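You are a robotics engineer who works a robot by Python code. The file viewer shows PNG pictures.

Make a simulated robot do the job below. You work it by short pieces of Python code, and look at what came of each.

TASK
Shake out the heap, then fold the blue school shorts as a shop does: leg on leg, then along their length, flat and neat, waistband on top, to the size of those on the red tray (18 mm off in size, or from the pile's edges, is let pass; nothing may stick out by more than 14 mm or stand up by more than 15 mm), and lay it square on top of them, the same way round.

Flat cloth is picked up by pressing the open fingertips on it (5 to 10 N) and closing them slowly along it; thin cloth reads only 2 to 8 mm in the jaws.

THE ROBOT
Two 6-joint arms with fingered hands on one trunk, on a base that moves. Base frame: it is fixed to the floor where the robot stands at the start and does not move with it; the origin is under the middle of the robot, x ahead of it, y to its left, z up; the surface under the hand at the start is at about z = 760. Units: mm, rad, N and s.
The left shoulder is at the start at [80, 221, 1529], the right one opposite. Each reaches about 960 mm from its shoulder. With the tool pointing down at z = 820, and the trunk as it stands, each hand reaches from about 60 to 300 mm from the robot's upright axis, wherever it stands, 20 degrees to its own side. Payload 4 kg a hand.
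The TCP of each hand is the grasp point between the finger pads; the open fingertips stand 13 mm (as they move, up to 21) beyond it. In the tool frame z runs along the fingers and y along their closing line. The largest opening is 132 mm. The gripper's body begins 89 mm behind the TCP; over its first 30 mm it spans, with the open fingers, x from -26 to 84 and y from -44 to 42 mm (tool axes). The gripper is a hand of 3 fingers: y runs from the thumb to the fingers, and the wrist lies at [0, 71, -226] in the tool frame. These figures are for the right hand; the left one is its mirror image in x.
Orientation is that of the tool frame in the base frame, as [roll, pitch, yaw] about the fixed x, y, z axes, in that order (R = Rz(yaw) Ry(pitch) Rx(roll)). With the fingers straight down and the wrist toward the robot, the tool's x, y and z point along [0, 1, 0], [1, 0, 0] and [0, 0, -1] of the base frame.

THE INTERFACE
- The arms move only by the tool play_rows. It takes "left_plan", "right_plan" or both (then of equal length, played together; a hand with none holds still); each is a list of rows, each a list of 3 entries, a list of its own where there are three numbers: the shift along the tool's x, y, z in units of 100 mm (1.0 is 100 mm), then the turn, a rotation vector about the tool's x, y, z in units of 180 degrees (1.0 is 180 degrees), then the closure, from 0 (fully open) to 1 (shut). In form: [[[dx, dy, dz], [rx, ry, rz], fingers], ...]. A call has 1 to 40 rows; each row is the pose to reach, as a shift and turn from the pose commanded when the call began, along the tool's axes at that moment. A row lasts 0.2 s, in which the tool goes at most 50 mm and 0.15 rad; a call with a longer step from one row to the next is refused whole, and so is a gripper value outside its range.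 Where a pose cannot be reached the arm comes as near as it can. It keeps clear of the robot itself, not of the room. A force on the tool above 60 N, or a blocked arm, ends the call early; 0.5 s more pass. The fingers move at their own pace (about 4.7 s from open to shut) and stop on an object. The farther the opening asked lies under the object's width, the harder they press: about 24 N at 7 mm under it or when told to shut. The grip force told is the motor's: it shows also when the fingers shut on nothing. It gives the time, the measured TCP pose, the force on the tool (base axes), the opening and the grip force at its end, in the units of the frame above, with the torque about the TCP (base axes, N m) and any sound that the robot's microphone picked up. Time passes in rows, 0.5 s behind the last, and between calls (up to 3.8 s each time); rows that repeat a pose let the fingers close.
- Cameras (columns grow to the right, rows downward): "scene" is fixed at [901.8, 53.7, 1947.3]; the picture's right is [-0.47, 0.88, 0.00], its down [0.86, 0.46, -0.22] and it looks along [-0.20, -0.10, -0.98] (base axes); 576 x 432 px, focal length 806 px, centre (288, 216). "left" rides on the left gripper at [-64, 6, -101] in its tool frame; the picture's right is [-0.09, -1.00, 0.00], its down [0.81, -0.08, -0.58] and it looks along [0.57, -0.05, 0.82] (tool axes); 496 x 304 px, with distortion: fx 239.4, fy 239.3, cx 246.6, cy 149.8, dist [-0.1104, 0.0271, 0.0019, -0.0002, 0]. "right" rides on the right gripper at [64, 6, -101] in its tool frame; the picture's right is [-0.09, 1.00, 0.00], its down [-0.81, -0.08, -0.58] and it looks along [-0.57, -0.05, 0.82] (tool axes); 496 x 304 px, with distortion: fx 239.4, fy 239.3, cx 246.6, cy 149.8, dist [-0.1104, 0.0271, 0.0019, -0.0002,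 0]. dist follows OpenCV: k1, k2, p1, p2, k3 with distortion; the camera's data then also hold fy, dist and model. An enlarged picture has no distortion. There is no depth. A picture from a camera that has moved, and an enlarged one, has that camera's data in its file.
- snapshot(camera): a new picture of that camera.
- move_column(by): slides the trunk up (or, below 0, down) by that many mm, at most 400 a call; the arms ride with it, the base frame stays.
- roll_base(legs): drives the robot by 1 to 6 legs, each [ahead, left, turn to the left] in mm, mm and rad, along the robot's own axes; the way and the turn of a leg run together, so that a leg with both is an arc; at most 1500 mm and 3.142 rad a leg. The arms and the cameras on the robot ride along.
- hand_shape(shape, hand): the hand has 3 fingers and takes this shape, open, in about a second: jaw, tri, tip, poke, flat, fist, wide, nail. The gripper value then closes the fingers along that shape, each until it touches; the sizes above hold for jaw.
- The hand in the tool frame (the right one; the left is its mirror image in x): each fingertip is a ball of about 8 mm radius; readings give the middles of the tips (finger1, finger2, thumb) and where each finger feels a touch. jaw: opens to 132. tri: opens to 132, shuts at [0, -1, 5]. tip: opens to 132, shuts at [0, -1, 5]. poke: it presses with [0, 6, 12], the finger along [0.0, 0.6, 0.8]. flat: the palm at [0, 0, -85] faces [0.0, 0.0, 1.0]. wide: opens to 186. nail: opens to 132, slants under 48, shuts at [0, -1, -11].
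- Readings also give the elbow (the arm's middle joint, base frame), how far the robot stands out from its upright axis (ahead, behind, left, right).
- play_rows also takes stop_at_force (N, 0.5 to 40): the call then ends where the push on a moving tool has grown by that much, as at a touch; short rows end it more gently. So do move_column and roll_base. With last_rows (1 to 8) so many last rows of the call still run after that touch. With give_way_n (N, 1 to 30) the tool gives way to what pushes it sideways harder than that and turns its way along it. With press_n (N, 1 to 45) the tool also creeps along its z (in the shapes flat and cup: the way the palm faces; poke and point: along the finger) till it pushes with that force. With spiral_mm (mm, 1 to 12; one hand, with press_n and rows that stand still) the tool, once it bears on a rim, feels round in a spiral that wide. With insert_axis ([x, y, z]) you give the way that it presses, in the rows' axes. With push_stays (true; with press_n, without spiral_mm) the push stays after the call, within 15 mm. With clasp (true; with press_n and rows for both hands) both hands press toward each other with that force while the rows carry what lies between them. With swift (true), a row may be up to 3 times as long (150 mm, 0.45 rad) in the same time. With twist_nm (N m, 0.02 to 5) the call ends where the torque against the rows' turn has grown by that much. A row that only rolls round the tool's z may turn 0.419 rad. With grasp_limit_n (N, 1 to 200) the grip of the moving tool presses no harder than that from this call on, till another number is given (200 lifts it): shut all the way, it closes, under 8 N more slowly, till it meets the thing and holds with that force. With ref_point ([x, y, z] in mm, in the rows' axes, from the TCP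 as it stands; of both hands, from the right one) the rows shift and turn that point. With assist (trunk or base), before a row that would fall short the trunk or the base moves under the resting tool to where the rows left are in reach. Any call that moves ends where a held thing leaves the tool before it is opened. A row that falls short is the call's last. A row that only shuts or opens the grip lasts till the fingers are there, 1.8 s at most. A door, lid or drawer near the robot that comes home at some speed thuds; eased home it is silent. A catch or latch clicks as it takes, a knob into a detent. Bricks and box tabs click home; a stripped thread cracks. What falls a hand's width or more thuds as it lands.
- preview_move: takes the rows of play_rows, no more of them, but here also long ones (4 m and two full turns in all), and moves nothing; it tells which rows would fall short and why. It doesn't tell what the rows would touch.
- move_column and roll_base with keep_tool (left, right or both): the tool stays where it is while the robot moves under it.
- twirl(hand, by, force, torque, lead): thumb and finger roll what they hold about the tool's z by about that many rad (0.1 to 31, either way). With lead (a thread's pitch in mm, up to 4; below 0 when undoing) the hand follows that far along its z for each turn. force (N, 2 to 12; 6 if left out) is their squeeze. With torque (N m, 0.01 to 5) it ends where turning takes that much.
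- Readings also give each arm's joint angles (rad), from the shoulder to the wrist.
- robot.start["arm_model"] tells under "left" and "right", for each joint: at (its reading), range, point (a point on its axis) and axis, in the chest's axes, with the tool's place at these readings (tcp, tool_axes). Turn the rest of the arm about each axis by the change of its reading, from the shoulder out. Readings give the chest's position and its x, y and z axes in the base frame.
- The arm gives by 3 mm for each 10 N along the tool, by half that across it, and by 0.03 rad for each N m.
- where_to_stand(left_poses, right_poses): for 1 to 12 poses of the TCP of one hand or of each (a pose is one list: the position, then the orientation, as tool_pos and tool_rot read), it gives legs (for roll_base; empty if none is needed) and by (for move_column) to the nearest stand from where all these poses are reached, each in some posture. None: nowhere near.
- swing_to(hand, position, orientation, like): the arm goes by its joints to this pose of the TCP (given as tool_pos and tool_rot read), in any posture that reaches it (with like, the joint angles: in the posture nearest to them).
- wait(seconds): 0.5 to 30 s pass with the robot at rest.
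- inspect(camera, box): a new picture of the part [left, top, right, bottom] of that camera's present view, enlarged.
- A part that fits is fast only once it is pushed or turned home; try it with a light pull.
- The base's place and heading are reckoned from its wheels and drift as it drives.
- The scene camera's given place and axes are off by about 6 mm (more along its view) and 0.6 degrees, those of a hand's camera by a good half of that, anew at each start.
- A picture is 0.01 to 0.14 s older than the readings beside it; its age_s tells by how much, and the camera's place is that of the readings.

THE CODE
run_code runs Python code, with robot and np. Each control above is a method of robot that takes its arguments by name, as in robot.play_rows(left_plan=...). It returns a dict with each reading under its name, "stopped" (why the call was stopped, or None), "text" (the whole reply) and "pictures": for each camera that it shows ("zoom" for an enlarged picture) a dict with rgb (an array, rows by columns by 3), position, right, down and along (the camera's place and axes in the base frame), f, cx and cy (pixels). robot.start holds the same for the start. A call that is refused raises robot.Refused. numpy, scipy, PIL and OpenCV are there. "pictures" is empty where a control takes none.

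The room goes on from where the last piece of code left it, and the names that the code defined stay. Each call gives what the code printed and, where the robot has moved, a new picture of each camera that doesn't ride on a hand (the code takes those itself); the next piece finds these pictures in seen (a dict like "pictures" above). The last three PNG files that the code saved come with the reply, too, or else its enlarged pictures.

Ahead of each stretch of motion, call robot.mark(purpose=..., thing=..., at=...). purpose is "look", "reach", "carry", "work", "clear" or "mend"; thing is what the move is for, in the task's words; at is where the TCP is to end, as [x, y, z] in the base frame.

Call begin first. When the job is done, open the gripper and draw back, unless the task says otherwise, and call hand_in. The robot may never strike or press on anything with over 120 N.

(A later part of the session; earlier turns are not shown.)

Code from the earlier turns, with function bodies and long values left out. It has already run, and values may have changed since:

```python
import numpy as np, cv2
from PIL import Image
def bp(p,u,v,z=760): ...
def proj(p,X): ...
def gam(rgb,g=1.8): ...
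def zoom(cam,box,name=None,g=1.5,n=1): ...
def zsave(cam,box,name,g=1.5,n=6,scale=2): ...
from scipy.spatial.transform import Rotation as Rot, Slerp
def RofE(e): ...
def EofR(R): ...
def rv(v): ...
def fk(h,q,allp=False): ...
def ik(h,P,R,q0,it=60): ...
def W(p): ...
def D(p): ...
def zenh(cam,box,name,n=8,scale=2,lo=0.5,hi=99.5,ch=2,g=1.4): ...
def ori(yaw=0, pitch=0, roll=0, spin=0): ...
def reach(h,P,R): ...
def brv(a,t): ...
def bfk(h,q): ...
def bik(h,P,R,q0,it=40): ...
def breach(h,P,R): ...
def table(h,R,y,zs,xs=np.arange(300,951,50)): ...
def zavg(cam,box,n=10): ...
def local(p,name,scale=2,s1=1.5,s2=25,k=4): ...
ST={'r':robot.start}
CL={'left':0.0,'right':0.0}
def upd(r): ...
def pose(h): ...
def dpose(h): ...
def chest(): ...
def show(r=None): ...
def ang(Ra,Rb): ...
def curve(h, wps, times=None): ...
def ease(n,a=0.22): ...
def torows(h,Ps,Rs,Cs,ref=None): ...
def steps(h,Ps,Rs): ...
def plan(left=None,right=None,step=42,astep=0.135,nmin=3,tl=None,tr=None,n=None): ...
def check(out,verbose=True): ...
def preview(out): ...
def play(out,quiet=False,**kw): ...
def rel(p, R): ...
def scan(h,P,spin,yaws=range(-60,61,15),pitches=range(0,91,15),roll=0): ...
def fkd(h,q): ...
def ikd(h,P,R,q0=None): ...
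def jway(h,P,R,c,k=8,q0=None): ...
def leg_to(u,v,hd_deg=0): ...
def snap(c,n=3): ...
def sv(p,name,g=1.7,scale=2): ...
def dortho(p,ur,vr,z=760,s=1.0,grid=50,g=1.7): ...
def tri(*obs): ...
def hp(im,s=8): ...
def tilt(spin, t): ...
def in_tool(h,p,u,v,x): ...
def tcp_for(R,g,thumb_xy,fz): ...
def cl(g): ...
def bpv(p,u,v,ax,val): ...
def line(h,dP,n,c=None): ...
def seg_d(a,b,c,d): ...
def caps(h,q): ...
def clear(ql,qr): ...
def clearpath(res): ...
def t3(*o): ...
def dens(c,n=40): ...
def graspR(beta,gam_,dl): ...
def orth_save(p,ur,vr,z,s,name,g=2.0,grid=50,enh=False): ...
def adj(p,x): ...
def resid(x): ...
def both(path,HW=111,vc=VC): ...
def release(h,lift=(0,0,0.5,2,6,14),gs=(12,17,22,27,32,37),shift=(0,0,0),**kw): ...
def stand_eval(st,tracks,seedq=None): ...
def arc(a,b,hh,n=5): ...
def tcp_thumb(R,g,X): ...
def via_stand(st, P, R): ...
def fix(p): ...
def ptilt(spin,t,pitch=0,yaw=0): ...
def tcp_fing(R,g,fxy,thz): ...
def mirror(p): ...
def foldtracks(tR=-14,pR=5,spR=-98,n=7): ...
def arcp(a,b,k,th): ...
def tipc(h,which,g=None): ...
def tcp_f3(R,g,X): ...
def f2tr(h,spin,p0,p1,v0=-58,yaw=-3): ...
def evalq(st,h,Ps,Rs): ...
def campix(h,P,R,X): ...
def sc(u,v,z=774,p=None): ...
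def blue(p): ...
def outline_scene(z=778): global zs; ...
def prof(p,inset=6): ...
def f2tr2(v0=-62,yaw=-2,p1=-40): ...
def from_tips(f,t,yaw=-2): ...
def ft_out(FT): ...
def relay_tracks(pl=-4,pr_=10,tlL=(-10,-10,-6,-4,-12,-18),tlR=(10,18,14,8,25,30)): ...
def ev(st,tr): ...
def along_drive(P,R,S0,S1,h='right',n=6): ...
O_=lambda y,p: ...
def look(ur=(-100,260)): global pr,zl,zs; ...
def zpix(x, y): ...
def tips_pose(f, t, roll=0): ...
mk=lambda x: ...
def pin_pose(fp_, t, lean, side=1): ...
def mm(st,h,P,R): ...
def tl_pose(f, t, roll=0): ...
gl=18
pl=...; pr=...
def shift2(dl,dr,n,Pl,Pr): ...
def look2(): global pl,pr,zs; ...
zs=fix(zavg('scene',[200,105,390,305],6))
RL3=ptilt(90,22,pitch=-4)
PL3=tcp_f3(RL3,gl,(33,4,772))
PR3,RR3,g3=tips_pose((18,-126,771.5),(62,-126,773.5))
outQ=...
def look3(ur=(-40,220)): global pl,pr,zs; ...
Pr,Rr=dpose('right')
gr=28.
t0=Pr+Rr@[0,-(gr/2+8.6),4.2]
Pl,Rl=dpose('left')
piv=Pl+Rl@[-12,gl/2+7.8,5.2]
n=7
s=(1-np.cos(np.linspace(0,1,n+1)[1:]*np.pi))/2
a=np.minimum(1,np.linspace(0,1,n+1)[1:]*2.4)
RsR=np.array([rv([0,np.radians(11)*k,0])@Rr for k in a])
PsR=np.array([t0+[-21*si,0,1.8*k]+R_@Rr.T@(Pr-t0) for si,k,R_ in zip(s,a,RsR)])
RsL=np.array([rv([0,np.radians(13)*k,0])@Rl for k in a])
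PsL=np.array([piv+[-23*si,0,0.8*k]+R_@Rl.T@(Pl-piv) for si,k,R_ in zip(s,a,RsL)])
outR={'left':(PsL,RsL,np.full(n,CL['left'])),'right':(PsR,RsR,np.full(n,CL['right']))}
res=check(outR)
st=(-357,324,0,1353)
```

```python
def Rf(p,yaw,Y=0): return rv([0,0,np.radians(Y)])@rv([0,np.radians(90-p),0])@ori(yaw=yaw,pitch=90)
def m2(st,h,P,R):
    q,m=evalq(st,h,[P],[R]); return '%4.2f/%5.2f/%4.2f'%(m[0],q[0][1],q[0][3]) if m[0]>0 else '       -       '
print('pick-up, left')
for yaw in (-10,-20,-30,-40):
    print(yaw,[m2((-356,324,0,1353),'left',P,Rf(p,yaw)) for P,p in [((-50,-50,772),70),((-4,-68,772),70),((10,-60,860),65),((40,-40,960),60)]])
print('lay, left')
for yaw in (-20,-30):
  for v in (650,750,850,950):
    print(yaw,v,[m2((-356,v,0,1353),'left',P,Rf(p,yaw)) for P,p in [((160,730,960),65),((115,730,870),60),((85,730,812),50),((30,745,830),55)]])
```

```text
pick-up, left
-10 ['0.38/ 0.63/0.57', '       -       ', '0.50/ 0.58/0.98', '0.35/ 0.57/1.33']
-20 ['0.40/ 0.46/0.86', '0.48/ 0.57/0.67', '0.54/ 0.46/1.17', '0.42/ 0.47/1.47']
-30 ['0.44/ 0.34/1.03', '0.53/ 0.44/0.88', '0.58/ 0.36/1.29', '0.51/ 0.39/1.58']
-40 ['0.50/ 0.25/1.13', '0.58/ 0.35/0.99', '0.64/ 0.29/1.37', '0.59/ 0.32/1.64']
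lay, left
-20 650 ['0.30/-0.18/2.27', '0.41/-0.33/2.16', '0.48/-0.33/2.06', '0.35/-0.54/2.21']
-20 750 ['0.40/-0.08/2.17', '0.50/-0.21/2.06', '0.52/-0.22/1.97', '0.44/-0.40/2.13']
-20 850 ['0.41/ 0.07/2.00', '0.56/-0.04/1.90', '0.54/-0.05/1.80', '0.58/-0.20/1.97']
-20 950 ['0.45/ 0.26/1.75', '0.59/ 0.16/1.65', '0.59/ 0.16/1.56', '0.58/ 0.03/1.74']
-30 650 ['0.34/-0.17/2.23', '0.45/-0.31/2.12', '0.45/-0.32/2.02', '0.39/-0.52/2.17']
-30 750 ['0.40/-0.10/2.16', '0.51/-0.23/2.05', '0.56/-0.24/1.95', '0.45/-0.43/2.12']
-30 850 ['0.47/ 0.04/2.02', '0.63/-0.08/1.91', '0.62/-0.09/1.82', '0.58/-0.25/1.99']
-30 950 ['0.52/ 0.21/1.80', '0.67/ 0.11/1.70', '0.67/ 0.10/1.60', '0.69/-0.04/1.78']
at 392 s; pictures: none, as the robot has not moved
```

```python
Pl,Rl=dpose('left'); Pr,Rr=dpose('right'); YF=-22; VG=-68
RGl=Rf(70,YF); ax=np.array([np.cos(np.radians(YF)),np.sin(np.radians(YF)),0])
Pg=np.array([-3,VG,770.]); Ppre=Pg-52*ax
def mid(R1,R2,s): return Slerp([0,1],Rot.from_matrix([R1,R2]))([s]).as_matrix()[0]
RRp=ori(spin=-135,pitch=8); PRp=np.array([10,-360,900.])
outS=plan(left=[(Pl+[-2,2,30],Rl,cl(22)),((-35,-5,835),mid(Rl,RGl,0.4),cl(38)),((-66,-28,800),mid(Rl,RGl,0.8),cl(50)),(Ppre,RGl,cl(50))],
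          right=[(Pr+[0,-3,32],Rr,cl(28)),((18,-230,870),mid(Rr,RRp,0.45),cl(24)),(PRp,RRp,cl(18))],step=42,tl=[0.15,0.45,0.76,1],tr=[0.15,0.45,1])
res=check(outS); g=[clear(a,b) for a,b in zip(res['left'],res['right'])]; print(min(g),g[-1]); preview(outS)
for P,R,c in zip(*outS['left']):
    gg=132*(1-c); print(P.round(),(P+R@[0,gg/2+8,5]).round(),(P+R@[0,-gg/2-8.6,4]).round())
```

```text
left rows 32 max err 0.0 min margin 0.41 at 27 end q [-1.46  0.42  0.    0.9  -0.5  -1.01  1.33] max dq 0.08
right rows 32 max err 0.0 min margin 0.01 at 31 end q [ 1.18  0.51  0.    1.37  0.85 -2.    1.47] max dq 0.07
(-43, 'fore', 'upper') (77, 'fore', 'upper')
left hand would fall short: row 19, 20, 21, 22, 23, 24, 25, 26 (row 19: the arm would meet the other arm; short by 11.0 mm and 0.175 rad; no clear posture reaches the last pose from here; it does with the base -71.0 mm ahead and -71.0 to the left; it does with the tool turned by [-0.175, 0.052, -0.489] rad about the base axes; with assist the robot looks for a place from which the rows are in reach)
left fingertips at the last pose, as now bent (base frame): [[535.0, -42.0, 780.0], [552.0, -24.0, 780.0], [531.0, -28.0, 747.0]]
right fingertips at the last pose, as now bent (base frame): [[478.0, -364.0, 890.0], [467.0, -343.0, 886.0], [513.0, -334.0, 894.0]]
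[ 16.  -9. 789.] [ 13.   5. 778.] [ 17. -27. 791.]
[ 16.  -9. 791.] [ 13.   5. 780.] [ 17. -27. 794.]
[ 16.  -9. 794.] [ 13.   5. 784.] [ 17. -27. 797.]
[ 16.  -9. 799.] [ 13.   6. 788.] [ 17. -27. 802.]
[ 16.  -8. 805.] [ 12.   7. 794.] [ 17. -27. 808.]
[ 15.  -8. 811.] [ 12.   7. 800.] [ 16. -27. 815.]
[ 14.  -7. 817.] [ 11.   8. 806.] [ 15. -27. 820.]
[ 13.  -7. 821.] [ 11.  10. 810.] [ 12. -28. 824.]
[  8.  -7. 824.] [  9.  12. 813.] [  6. -28. 827.]
[  1.  -6. 827.] [  5.  14. 817.] [ -3. -29. 829.]
[ -7.  -6. 830.] [ -0.  15. 821.] [-13. -29. 830.]
[-15.  -5. 832.] [ -6.  16. 825.] [-24. -29. 831.]
[-23.  -5. 834.] [-11.  17. 828.] [-34. -29. 831.]
[-31.  -5. 835.] [-16.  17. 831.] [-44. -28. 830.]
[-36.  -5. 835.] [-19.  16. 834.] [-51. -28. 827.]
[-42.  -6. 833.] [-22.  15. 835.] [-58. -28. 823.]
[-47.  -8. 830.] [-26.  11. 834.] [-64. -29. 818.]
[-52. -11. 825.] [-29.   7. 833.] [-71. -30. 810.]
[-57. -15. 820.] [-33.   1. 831.] [-76. -32. 802.]
[-61. -19. 814.] [-37.  -5. 828.] [-80. -34. 793.]
[-64. -23. 808.] [-40. -11. 825.] [-83. -36. 785.]
[-66. -26. 802.] [-42. -17. 823.] [-83. -38. 776.]
[-66. -30. 798.] [-42. -22. 820.] [-82. -39. 770.]
[-65. -33. 793.] [-43. -27. 817.] [-80. -41. 764.]
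[-64. -36. 788.] [-42. -32. 813.] [-77. -43. 758.]
[-61. -39. 783.] [-42. -37. 810.] [-74. -44. 752.]
[-59. -42. 779.] [-40. -41. 807.] [-70. -46. 747.]
[-57. -44. 776.] [-39. -45. 804.] [-67. -47. 744.]
[-54. -46. 773.] [-38. -47. 802.] [-64. -49. 741.]
[-53. -47. 771.] [-37. -49. 801.] [-61. -49. 739.]
[-52. -48. 770.] [-36. -50. 800.] [-60. -50. 738.]
[-51. -49. 770.] [-36. -50. 799.] [-59. -50. 737.]
at 392 s; pictures: scene
```

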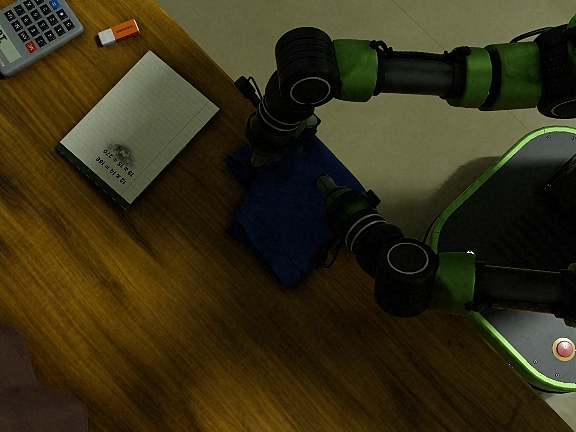

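```python
for q in ([1.2,0.6,0,1.3,0.7,-1.5,1.9],[1.1,0.62,0,1.3,0.6,-1.5,1.9],[1.0,0.65,0,1.25,0.6,-1.5,1.9]):
    p,R=fkd('right',np.array(q)); print(p.round(),R[:,2].round(2),R[:,1].round(2))
PRp,RRp=fkd('right',np.array([1.1,0.62,0,1.3,0.6,-1.5,1.9]))
outS=plan(left=[(Pl+[-2,6,30],Rl,cl(22)),((-25,25,835),mid(Rl,RGl,0.33),cl(36)),((-64,-10,802),mid(Rl,RGl,0.78),cl(50)),(Ppre,RGl,cl(50))],
          right=[(Pr+[0,-4,32],Rr,cl(28)),(PRp*0.72+Pr*0.28+[10,0,10],mid(Rr,RRp,0.7),cl(22)),(PRp,RRp,cl(18))],step=44,astep=0.145,tl=[0.15,0.48,0.78,1],tr=[0.13,0.48,1])
res=check(outS); g=[clear(a,b) for a,b in zip(res['left'],res['right'])]; print(min(g),g[-1]); preview(outS)
```

```text
[  23. -464.  925.] [ 0.1  -0.15 -0.98] [-0.99 -0.09 -0.09]
[  63. -450.  932.] [ 0.04 -0.2  -0.98] [-0.99 -0.16 -0.  ]
[ 119. -418.  931.] [ 0.04 -0.18 -0.98] [-0.97 -0.25  0.  ]
left rows 33 max err 0.0 min margin 0.41 at 30 end q [-1.46  0.42  0.    0.9  -0.5  -1.01  1.33] max dq 0.09
right rows 33 max err 0.0 min margin 0.44 at 12 end q [ 1.1   0.62  0.    1.3   0.6  -1.5   1.9 ] max dq 0.08
(32, 'fore', 'upper') (114, 'fore', 'upper')
every row is in reach
left fingertips at the last pose, as now bent (base frame): [[535.0, -42.0, 780.0], [552.0, -24.0, 780.0], [531.0, -28.0, 747.0]]
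right fingertips at the last pose, as now bent (base frame): [[488.0, -455.0, 924.0], [492.0, -432.0, 918.0], [535.0, -451.0, 922.0]]
at 392 s; pictures: scene
```

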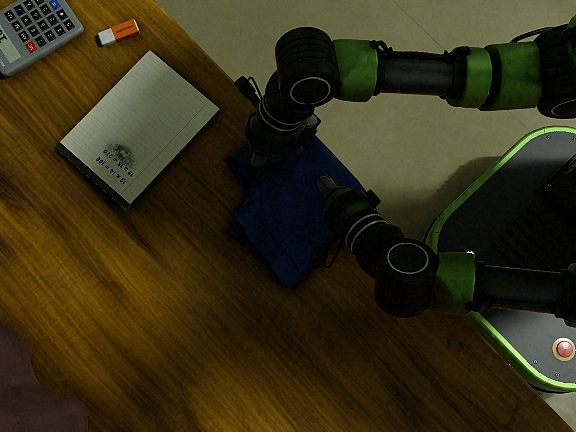

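```python
robot.mark(purpose='reach',thing='folded blue school shorts (the overhanging fold)',at=[float(x) for x in W(Pg)])
r=play(outS); look3((-50,210))
zl=zavg('left',[130,0,380,230],5); Image.fromarray(gam(zl['avg'],2.4)).resize((992,int(992*zl['rgb'].shape[0]/zl['rgb'].shape[1]))).save('r.png')
```

```text
t 400.3 stopped None chest [-356.  320. 1353.] base [371.7, 425.0, -0.333]
  left desk [-53.8 -47.7 765.1] z [ 0.87 -0.38 -0.32] y [0.35 0.   0.94] F [-0.3 -0.6  1.7] gap 49.9 grip 0.1 q [-1.47  0.41  0.    0.92 -0.51 -1.01  1.35]
  right desk [  63.2 -450.3  926.7] z [ 0.03 -0.2  -0.98] y [-0.99 -0.15  0.  ] F [ 1.3  0.2 -0.2] gap 17.9 grip 0.0 q [ 1.1   0.61  0.    1.32  0.6  -1.51  1.9 ]
   left joints allow a turn about the tool's z of [0.698, -1.047]
   right joints allow a turn about the tool's z of [1.047, -1.047]
at 400 s; pictures: scene, l.png, o.png, r.png
```

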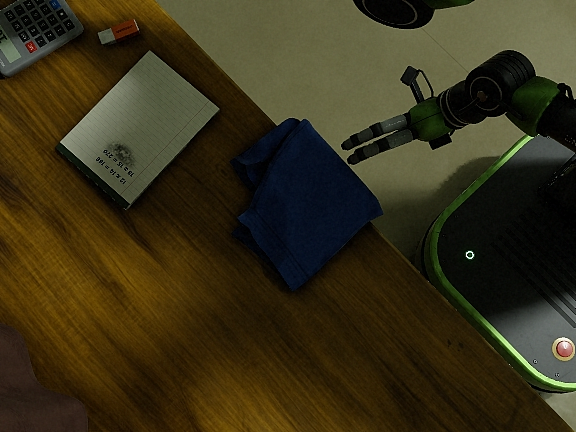

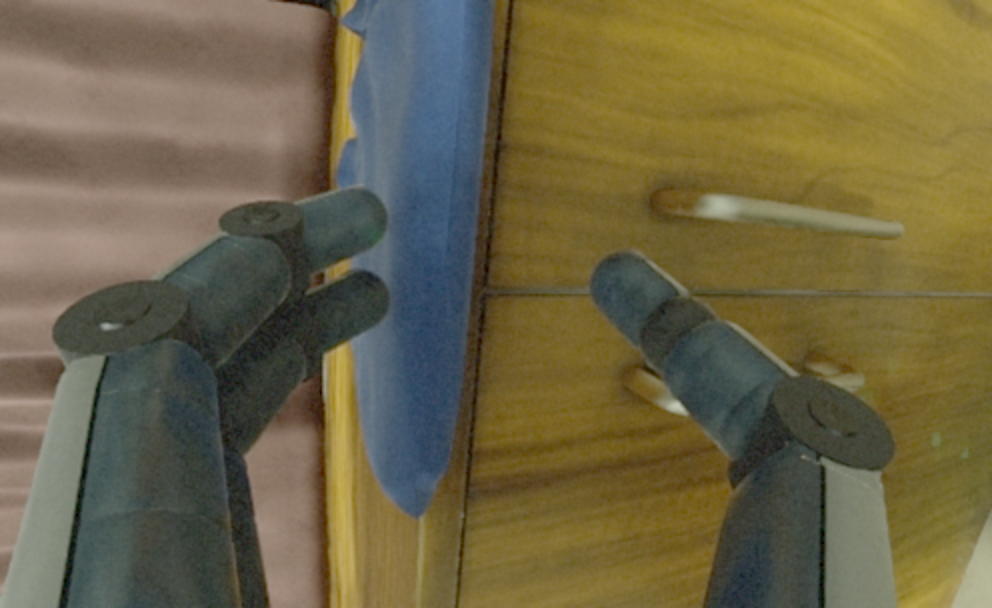

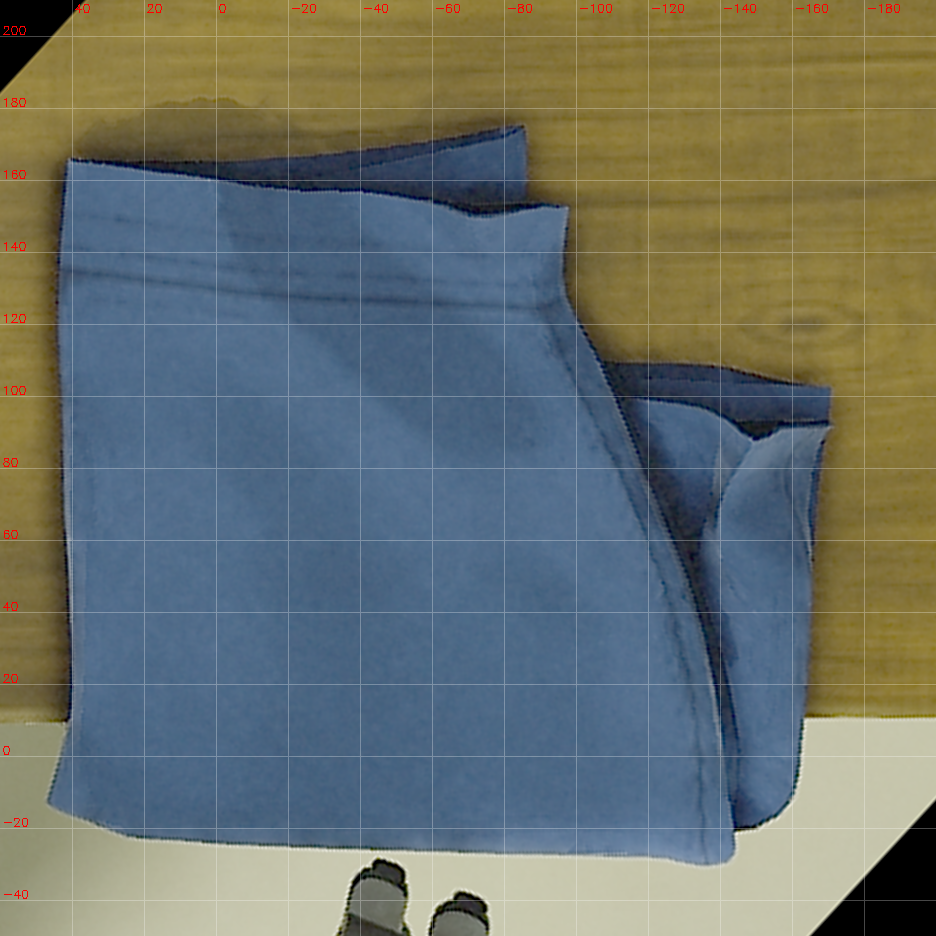

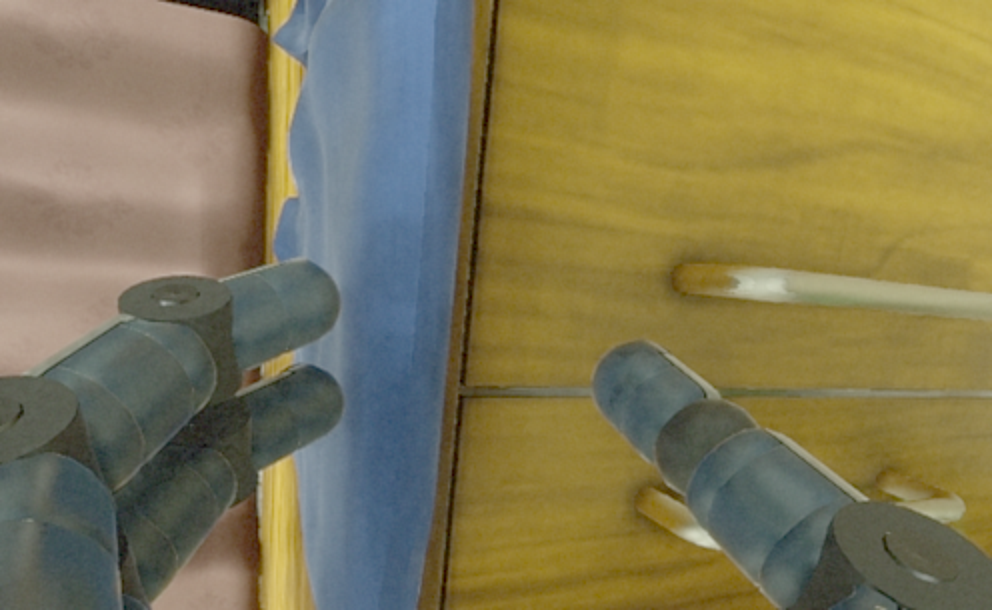

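```python
for x,y,u in [(492,20,-18),(482,150,-18),(472,280,-18),(455,420,-18),(375,20,-5),(372,100,-5),(362,400,-5),(418,515,-13),(365,20,10),(352,100,60),(358,250,10)]:
    print((x,y),bpv(pl,x/2,y/2,0,u))
print(pl['position'],D(pl['position']))
print('door gap',bpv(pl,498/2,150/2,0,10))
```

```text
(492, 20) [ -18.  -120.7  757.5]
(482, 150) [-18.  -82.  757.1]
(472, 280) [-18.  -40.7 756.8]
(455, 420) [-18.    9.3 759. ]
(375, 20) [  -5.  -117.9  790.2]
(372, 100) [ -5.  -94.3 789.7]
(362, 400) [ -5.    5.1 789.3]
(418, 515) [-13.   50.6 769.1]
(365, 20) [  10.  -121.9  791.4]
(352, 100) [  60.  -103.3  789.1]
(358, 250) [ 10.  -45.3 790. ]
[424.4 -13.  811.5] [-161.67919629  -69.74379892  811.5       ]
door gap [ 10.  -85.1 740.2]
at 400 s; pictures: none, as the robot has not moved
```

```python
VG=-60; Pg=np.array([-2.,VG,774.]); Pl,Rl=dpose('left')
o=plan(left=[((-38,-48,775),RGl,cl(50)),(Pg,RGl,cl(46))],step=16,tl=[0.4,1])['left']; n2=9
Ps=np.r_[o[0],Pg+np.outer(np.linspace(0,1,n2+1)[1:],[0,0,-5])]; Rs=np.r_[o[1],[RGl]*n2]; Cs=np.r_[o[2],np.minimum(1,cl(46)+np.arange(1,n2+1)*0.043)]
outT={'left':(Ps,Rs,Cs)}; res=check(outT); clearpath(res)
r=play(outT,grasp_limit_n=18); look3((-50,210)); print(r['left_fingertips'],r.get('left_touch'))
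```

```text
left rows 15 max err 0.0 min margin 0.41 at 0 end q [-1.37  0.5   0.    0.79 -0.49 -0.93  1.27] max dq 0.05
arm gap (94, 'fore', 'upper') at 5 end (98, 'fore', 'upper')
t 405.0 stopped None chest [-356.  320. 1353.] base [371.7, 425.0, -0.333]
  left desk [ -2.9 -59.8 769.6] z [ 0.87 -0.37 -0.32] y [ 0.34 -0.    0.94] F [-3.3 -0.3  2.9] gap 12.9 grip 17.1 q [-1.38  0.49  0.    0.8  -0.49 -0.94  1.27]
  right desk [  63.  -450.2  926.9] z [ 0.03 -0.2  -0.98] y [-0.99 -0.15  0.  ] F [ 1.1  0.4 -0.2] gap 17.9 grip 0.1 q [ 1.1   0.61  0.    1.32  0.6  -1.51  1.9 ]
   left_touch [None, None, [4.4, -10.1, 12.0]]
   left joints allow a turn about the tool's z of [0.524, -1.047]
[[-12.2, 12.3, 3.8], [11.8, 12.0, 4.0], [0.6, -9.8, 1.0]] [None, None, [4.4, -10.1, 12.0]]
at 405 s; pictures: scene, r.png, l.png, o.png
```

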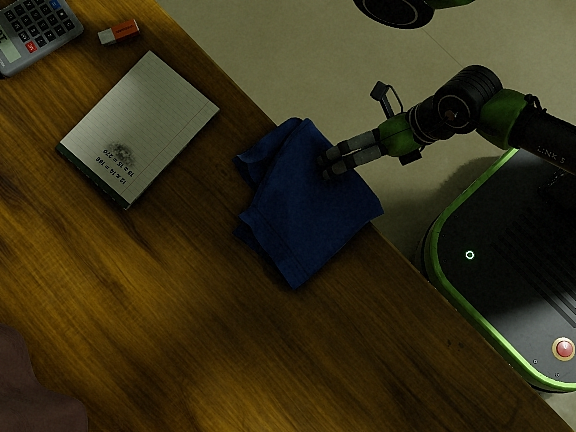

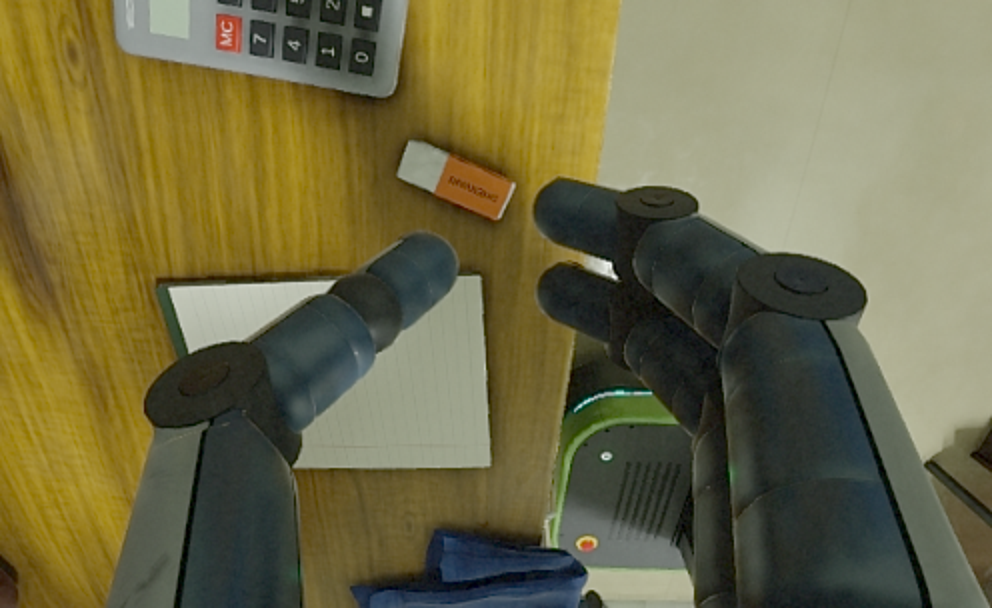

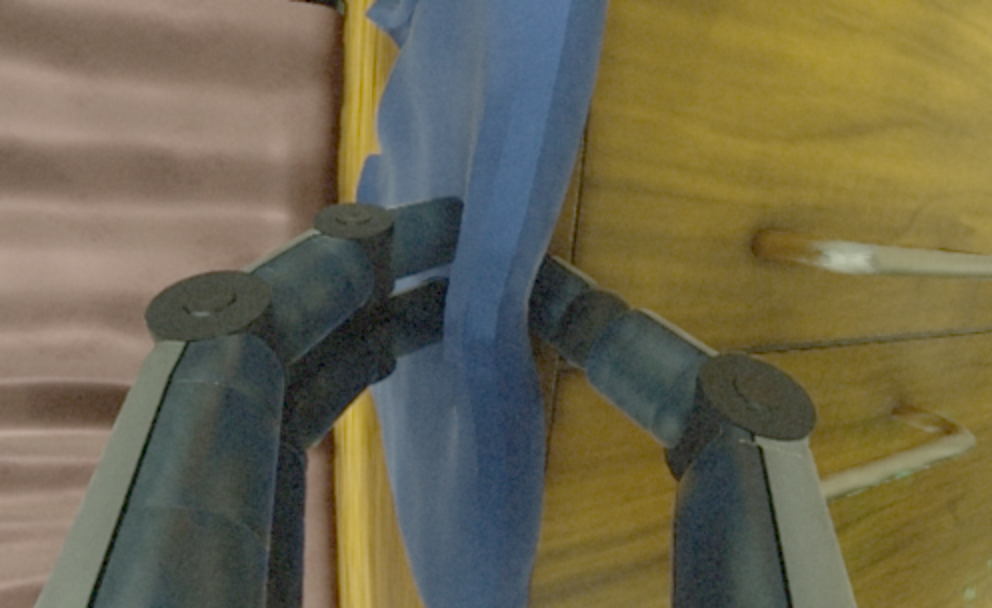

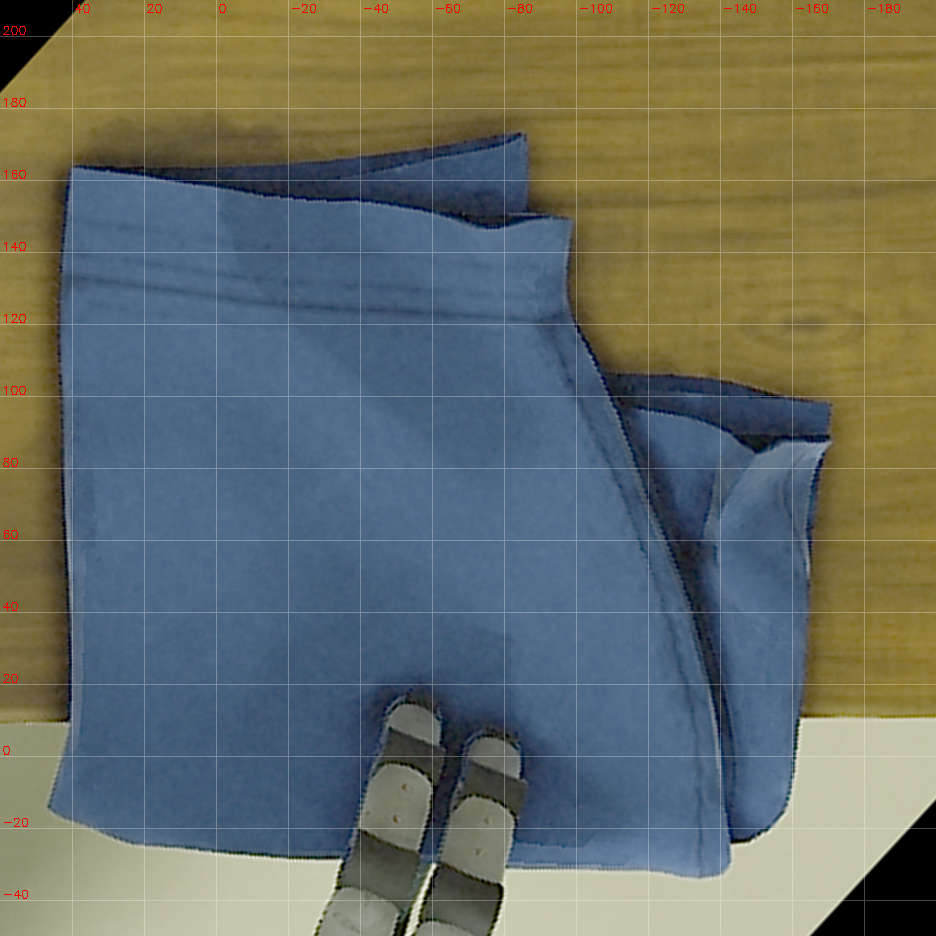

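```python
GR={'tcp':np.array([-2.9,-59.8]),'left':102,'right':-111,'near':-25,'farL':167,'farR':176}
outU=plan(left=[((-3,-60,800),Rf(72,YF),1),((16,-58,870),Rf(72,YF),1),((55,-40,945),Rf(70,YF),1),((85,20,978),Rf(68,YF),1)],step=30)
res=check(outU); qr=np.array(ST['r']['right_joint angles']); g=[clear(a,qr) for a in res['left']]; print(min(g),g[-1]); preview(outU)
```

```text
left rows 13 max err 0.0 min margin 0.46 at 12 end q [-1.15  0.32  0.    1.69 -0.26 -1.55  0.77] max dq 0.10
(25, 'fore', 'upper') (81, 'fore', 'upper')
every row is in reach
left fingertips at the last pose, as now bent (base frame): [[686.0, -22.0, 990.0], [701.0, -4.0, 986.0], [685.0, -9.0, 968.0]]
at 405 s; pictures: scene
```

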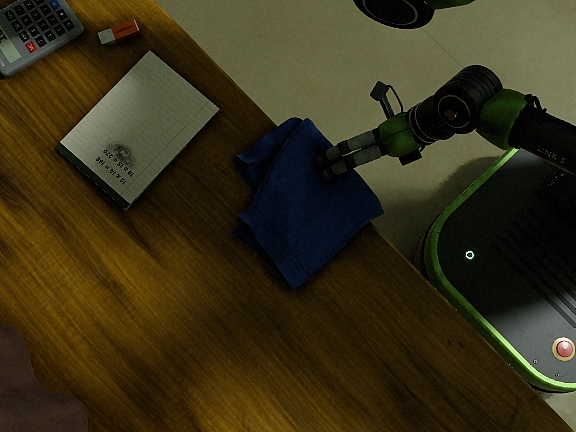

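```python
robot.mark(purpose='carry',thing='folded blue school shorts',at=[float(x) for x in W([89,731,812])])
r=play(outU)
pl=snap('left',4); sv(pl,'l.png',2.2)
zs=fix(zavg('scene',[190,100,420,330],5)); Image.fromarray(gam(zs['avg'],2.6)).resize((2*zs['rgb'].shape[1],2*zs['rgb'].shape[0])).save('o.png')
pr=snap('right',3); sv(pr,'r.png',2.0)
```

```text
t 408.1 stopped None chest [-355.  320. 1353.] base [371.7, 425.0, -0.333]
  left desk [ 85.4  19.4 978.7] z [ 0.86 -0.38 -0.34] y [ 0.37 -0.    0.93] F [-0.5 -0.7  0.2] gap 9.8 grip 17.7 q [-1.16  0.32  0.    1.7  -0.28 -1.55  0.77]
  right desk [  63.3 -450.3  926.7] z [ 0.03 -0.2  -0.98] y [-0.99 -0.15  0.  ] F [1.2 0.2 0.1] gap 17.9 grip 0.0 q [ 1.1   0.61  0.    1.32  0.6  -1.51  1.9 ]
   left joints allow a turn about the tool's z of [4.014, -1.745]
at 410 s; pictures: scene, l.png, o.png, r.png
```

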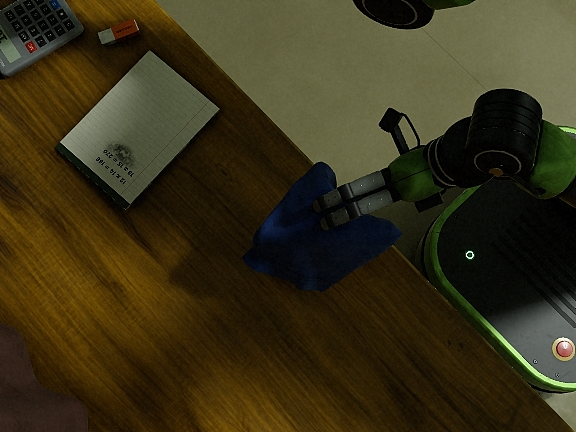

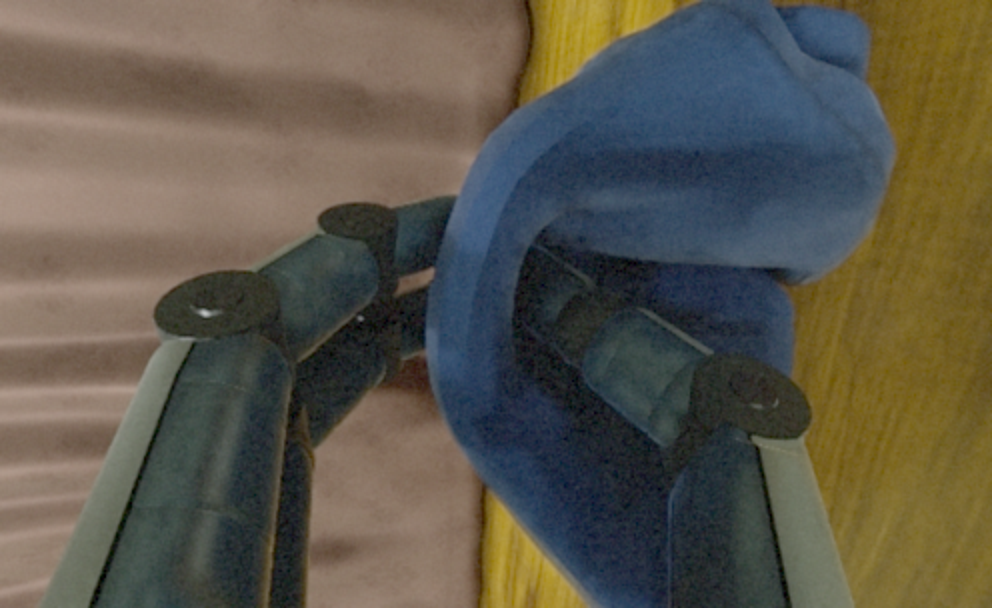

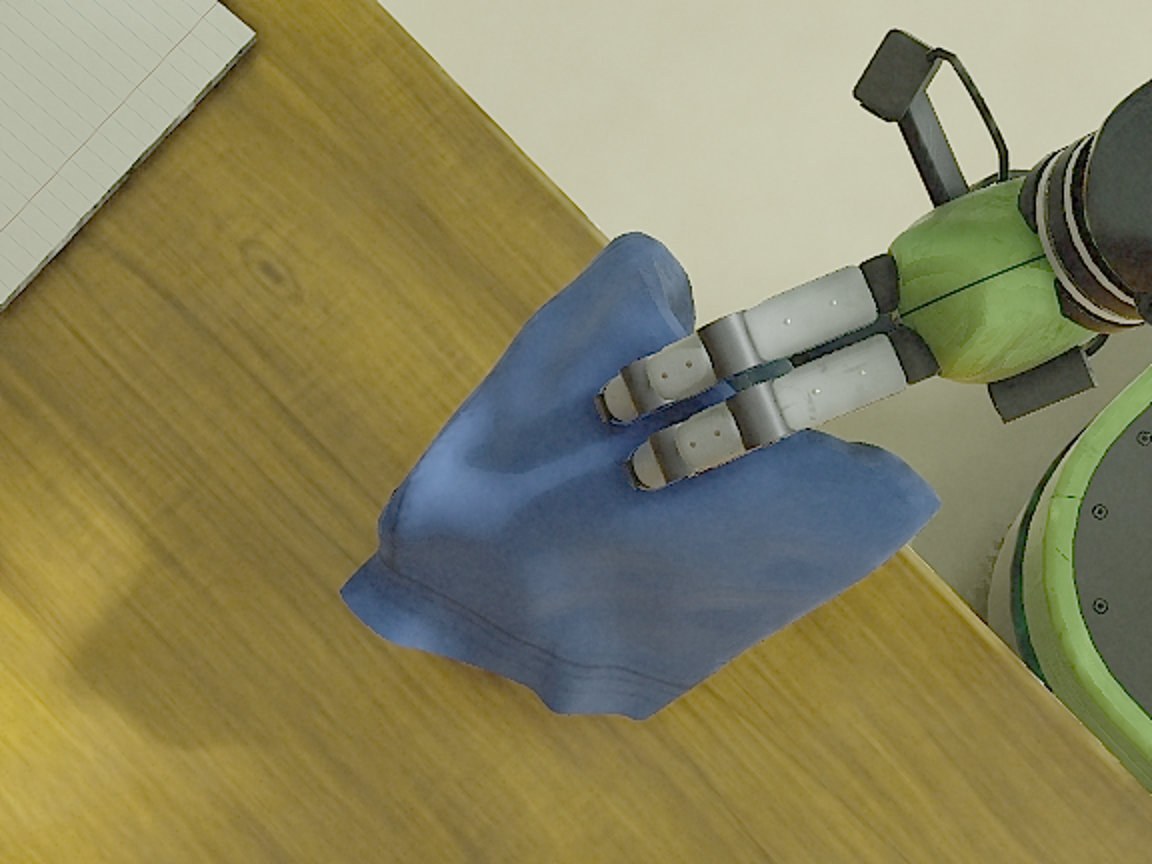

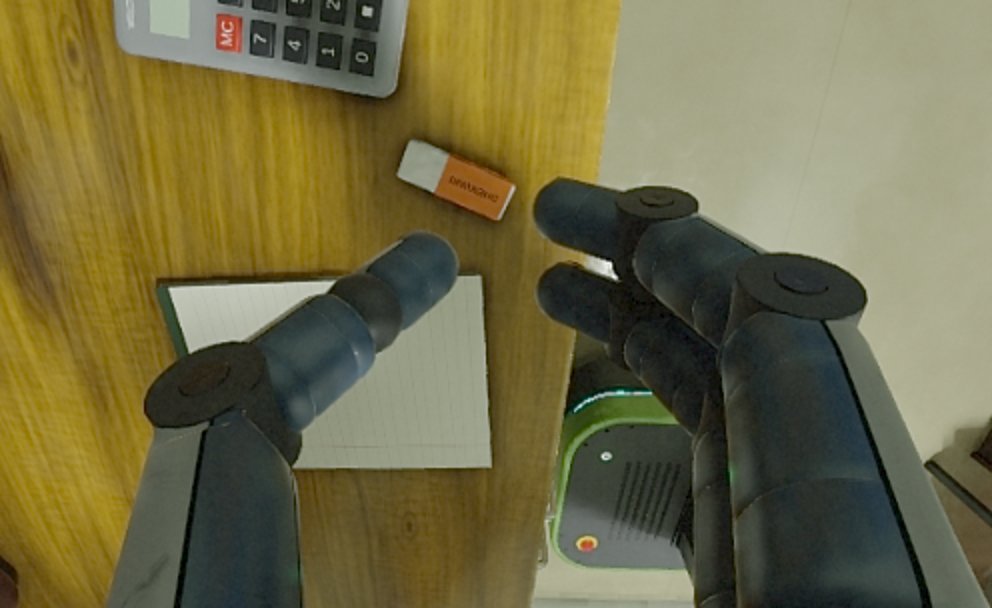

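```python
print('here')
for hz in (1353,1450,1520,1580):
    print(hz,[m2((-355,320,0,hz),'left',(90,v,1000),Rf(p,YF)) for v in (20,120) for p in (40,25,12)])
print('tray')
for v in (750,850,950):
  for hz in (1450,1520,1580):
    print(v,hz,[m2((-356,v,0,hz),'left',P,Rf(p,YF)) for P,p in [((245,731,990),12),((235,731,985),25),((170,731,925),20),((120,731,865),30),((89,731,812),45),((40,750,830),50)]])
print(robot.start.get('column'),[k for k in robot.start.keys()][:60])
```

```text
here
1353 ['0.08/ 0.52/1.64', '       -       ', '       -       ', '       -       ', '       -       ', '       -       ']
1450 ['0.32/ 0.42/1.49', '0.19/ 0.52/1.37', '0.11/ 0.62/1.21', '0.20/ 0.22/1.79', '0.03/ 0.33/1.68', '       -       ']
1520 ['0.50/ 0.40/1.33', '0.36/ 0.50/1.21', '0.27/ 0.61/1.03', '0.39/ 0.18/1.64', '0.21/ 0.28/1.54', '0.09/ 0.39/1.38']
1580 ['0.68/ 0.40/1.14', '0.53/ 0.51/1.01', '0.44/ 0.64/0.79', '0.56/ 0.17/1.48', '0.36/ 0.27/1.37', '0.23/ 0.38/1.21']
tray
750 1450 ['       -       ', '       -       ', '       -       ', '0.25/ 0.02/1.67', '0.70/-0.17/1.66', '0.73/-0.34/1.83']
750 1520 ['       -       ', '0.10/ 0.37/1.36', '0.14/ 0.25/1.37', '0.44/ 0.04/1.45', '0.90/-0.11/1.39', '0.86/-0.29/1.58']
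750 1580 ['0.15/ 0.58/0.86', '0.26/ 0.38/1.18', '0.31/ 0.27/1.16', '0.62/ 0.09/1.21', '1.06/-0.02/1.10', '0.94/-0.21/1.32']
850 1450 ['       -       ', '0.05/ 0.51/1.35', '0.09/ 0.37/1.40', '0.35/ 0.15/1.51', '0.75/-0.01/1.50', '0.80/-0.17/1.69']
850 1520 ['0.13/ 0.69/0.86', '0.23/ 0.49/1.18', '0.27/ 0.37/1.19', '0.55/ 0.18/1.28', '0.97/ 0.05/1.21', '1.00/-0.12/1.43']
850 1580 ['0.36/ 0.78/0.51', '0.40/ 0.51/0.97', '0.45/ 0.42/0.94', '0.74/ 0.24/1.00', '0.84/ 0.16/0.87', '1.01/-0.04/1.15']
950 1450 ['0.17/ 0.88/0.70', '0.21/ 0.67/1.07', '0.24/ 0.54/1.13', '0.47/ 0.34/1.26', '0.82/ 0.20/1.24', '0.82/ 0.05/1.46']
950 1520 ['       -       ', '0.41/ 0.68/0.85', '0.45/ 0.57/0.87', '0.69/ 0.39/0.98', '0.86/ 0.29/0.90', '0.84/ 0.10/1.18']
950 1580 ['       -       ', '0.45/ 0.78/0.49', '0.38/ 0.72/0.41', '0.53/ 0.52/0.57', '       -       ', '0.80/ 0.21/0.83']
None ['stopped', 'text', 'clock', 'left_tool_pos', 'left_tool_rot', 'left_ft_force', 'left_ft_torque', 'left_finger_gap', 'left_grip_force', 'left_shape', 'left_fingertips', 'left_joint angles', 'left_elbow', 'right_tool_pos', 'right_tool_rot', 'right_ft_force', 'right_ft_torque', 'right_finger_gap', 'right_grip_force', 'right_shape', 'right_fingertips', 'right_joint angles', 'right_elbow', 'trunk travel left (down, up)', 'robot x, y, heading', 'stands out', 'chest position', 'chest axes', 'pictures', 'arm_model']
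at 410 s; pictures: none, as the robot has not moved
```

```python
print(ST['r'].get('trunk travel left (down, up)'))
S3=(-356,880,0,1540)
pts=[(64,833,797),(258,833,797),(258,699,797),(190,618,790),(64,630,797),(245,731,990)]
for P in [(190,540,930),(200,560,960),(170,530,900)]:
  for spin,roll,pitch in [(-160,25,0),(-150,25,0),(-160,35,0),(-165,30,8),(-170,35,10)]:
    R=ori(spin=spin,roll=roll,pitch=pitch); print(P,spin,roll,pitch,m2(S3,'right',P,R),campix('right',np.array(P,float),R,pts).astype(int).tolist())
```

```text
[-606.0, 234.0]
(190, 540, 930) -160 25 0 0.74/ 0.25/1.24 [[283, 172], [179, 152], [178, 104], [244, 66], [345, 105], [143, 272]]
(190, 540, 930) -150 25 0 0.65/ 0.28/1.19 [[260, 176], [159, 141], [168, 92], [242, 65], [331, 119], [108, 261]]
(190, 540, 930) -160 35 0 0.68/ 0.32/1.07 [[289, 143], [186, 121], [183, 76], [251, 39], [356, 82], [154, 238]]
(190, 540, 930) -165 30 8 0.79/ 0.21/1.24 [[304, 165], [203, 138], [201, 93], [265, 57], [372, 101], [160, 250]]
(190, 540, 930) -170 35 10 0.80/ 0.22/1.19 [[319, 148], [215, 125], [210, 81], [272, 42], [387, 83], [177, 236]]
(200, 560, 960) -160 25 0 0.66/ 0.24/1.35 [[292, 155], [189, 133], [192, 79], [260, 35], [360, 77], [161, 239]]
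(200, 560, 960) -150 25 0 0.64/ 0.26/1.30 [[272, 160], [172, 123], [186, 69], [262, 38], [349, 95], [131, 229]]
(200, 560, 960) -160 35 0 0.67/ 0.29/1.21 [[299, 126], [195, 102], [197, 49], [269, 3], [375, 51], [169, 211]]
(200, 560, 960) -165 30 8 0.72/ 0.19/1.36 [[315, 148], [213, 120], [215, 68], [284, 24], [392, 71], [176, 222]]
(200, 560, 960) -170 35 10 0.68/ 0.20/1.32 [[330, 131], [225, 107], [223, 54], [291, 6], [410, 49], [191, 210]]
(170, 530, 900) -160 25 0 0.76/ 0.24/1.18 [[270, 187], [163, 167], [156, 124], [219, 88], [326, 127], [113, 304]]
(170, 530, 900) -150 25 0 0.67/ 0.27/1.11 [[246, 189], [140, 154], [142, 109], [215, 83], [312, 138], [70, 292]]
(170, 530, 900) -160 35 0 0.69/ 0.32/0.98 [[275, 158], [171, 136], [162, 96], [224, 64], [334, 105], [129, 264]]
(170, 530, 900) -165 30 8 0.79/ 0.20/1.16 [[290, 179], [187, 152], [180, 111], [239, 80], [349, 123], [133, 275]]
(170, 530, 900) -170 35 10 0.80/ 0.22/1.10 [[304, 163], [201, 139], [189, 101], [245, 68], [362, 108], [154, 259]]
at 410 s; pictures: none, as the robot has not moved
```

```python
r=upd(robot.move_column(by=187,keep_tool='left')); show(r)
dv=880-320
PRv=np.array([195,545-dv,945.]); RRv=ori(spin=-160,roll=28)
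outV=plan(left=[((170,100,990),Rf(38,YF),1),((238,731-dv,992),Rf(14,YF),1)],right=[((130,-230,1020),mid(dpose('right')[1],RRv,0.5),cl(60)),(PRv,RRv,cl(100))],step=40,astep=0.1,n=18)
res=check(outV); clearpath(res); preview(outV)
```

```text
t 413.1 stopped None chest [-355.  320. 1540.] base [371.7, 425.0, -0.333]
  left desk [ 85.3  19.6 977.9] z [ 0.86 -0.38 -0.34] y [ 0.37 -0.    0.93] F [-0.7 -0.7 -0.4] gap 9.8 grip 18.3 q [-1.16  0.28  0.    1.2  -0.32 -1.03  0.94]
  right desk [  63.3 -451.  1113. ] z [ 0.03 -0.2  -0.98] y [-0.99 -0.15  0.  ] F [ 1.2 -0.3 -0.3] gap 17.9 grip 0.0 q [ 1.1   0.61  0.    1.31  0.6  -1.51  1.9 ]
left rows 18 max err 0.0 min margin 0.24 at 17 end q [-0.49  0.7   0.    0.79  0.5  -1.76  0.34] max dq 0.09
right rows 18 max err 0.0 min margin 0.47 at 5 end q [ 0.54  0.26  0.    1.26  0.95 -1.3   2.27] max dq 0.05
arm gap (147, 'fore', 'upper') at 3 end (154, 'fing2', 'th2')
every row is in reach
left fingertips at the last pose, as now bent (base frame): [[887.0, 68.0, 995.0], [896.0, 89.0, 987.0], [872.0, 87.0, 988.0]]
right fingertips at the last pose, as now bent (base frame): [[763.0, -85.0, 933.0], [761.0, -63.0, 943.0], [796.0, -75.0, 945.0]]
at 413 s; pictures: scene
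```

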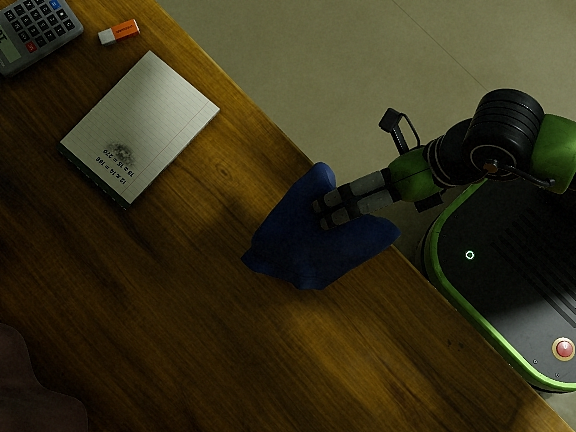

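```python
r=play(outV)
pl=snap('left',4); sv(pl,'l.png',2.2); pr=snap('right',4); sv(pr,'r.png',2.0)
zs=fix(zavg('scene',[150,220,430,430],5)); Image.fromarray(gam(zs['avg'],2.6)).resize((2*zs['rgb'].shape[1],2*zs['rgb'].shape[0])).save('o.png')
```

```text
t 417.4 stopped None chest [-353.  322. 1540.] base [371.7, 425.0, -0.333]
  left desk [237.9 171.3 991.5] z [ 0.22 -0.37 -0.9 ] y [ 0.97 -0.    0.24] F [-0.4  0.4 -0.8] gap 9.8 grip 17.7 q [-0.5   0.68  0.    0.83  0.5  -1.78  0.35]
  right desk [192.7 -14.1 945.9] z [-0.    0.47 -0.88] y [-0.94 -0.3  -0.16] F [-2.3 -2.1 -2.7] gap 101.0 grip 0.1 q [ 0.55  0.24  0.    1.29  0.95 -1.32  2.28]
   left joints allow a turn about the tool's z of [3.491, -2.443]
   right joints allow a turn about the tool's z of [0.524, -1.396]
at 424 s; pictures: scene, l.png, r.png, o.png
```

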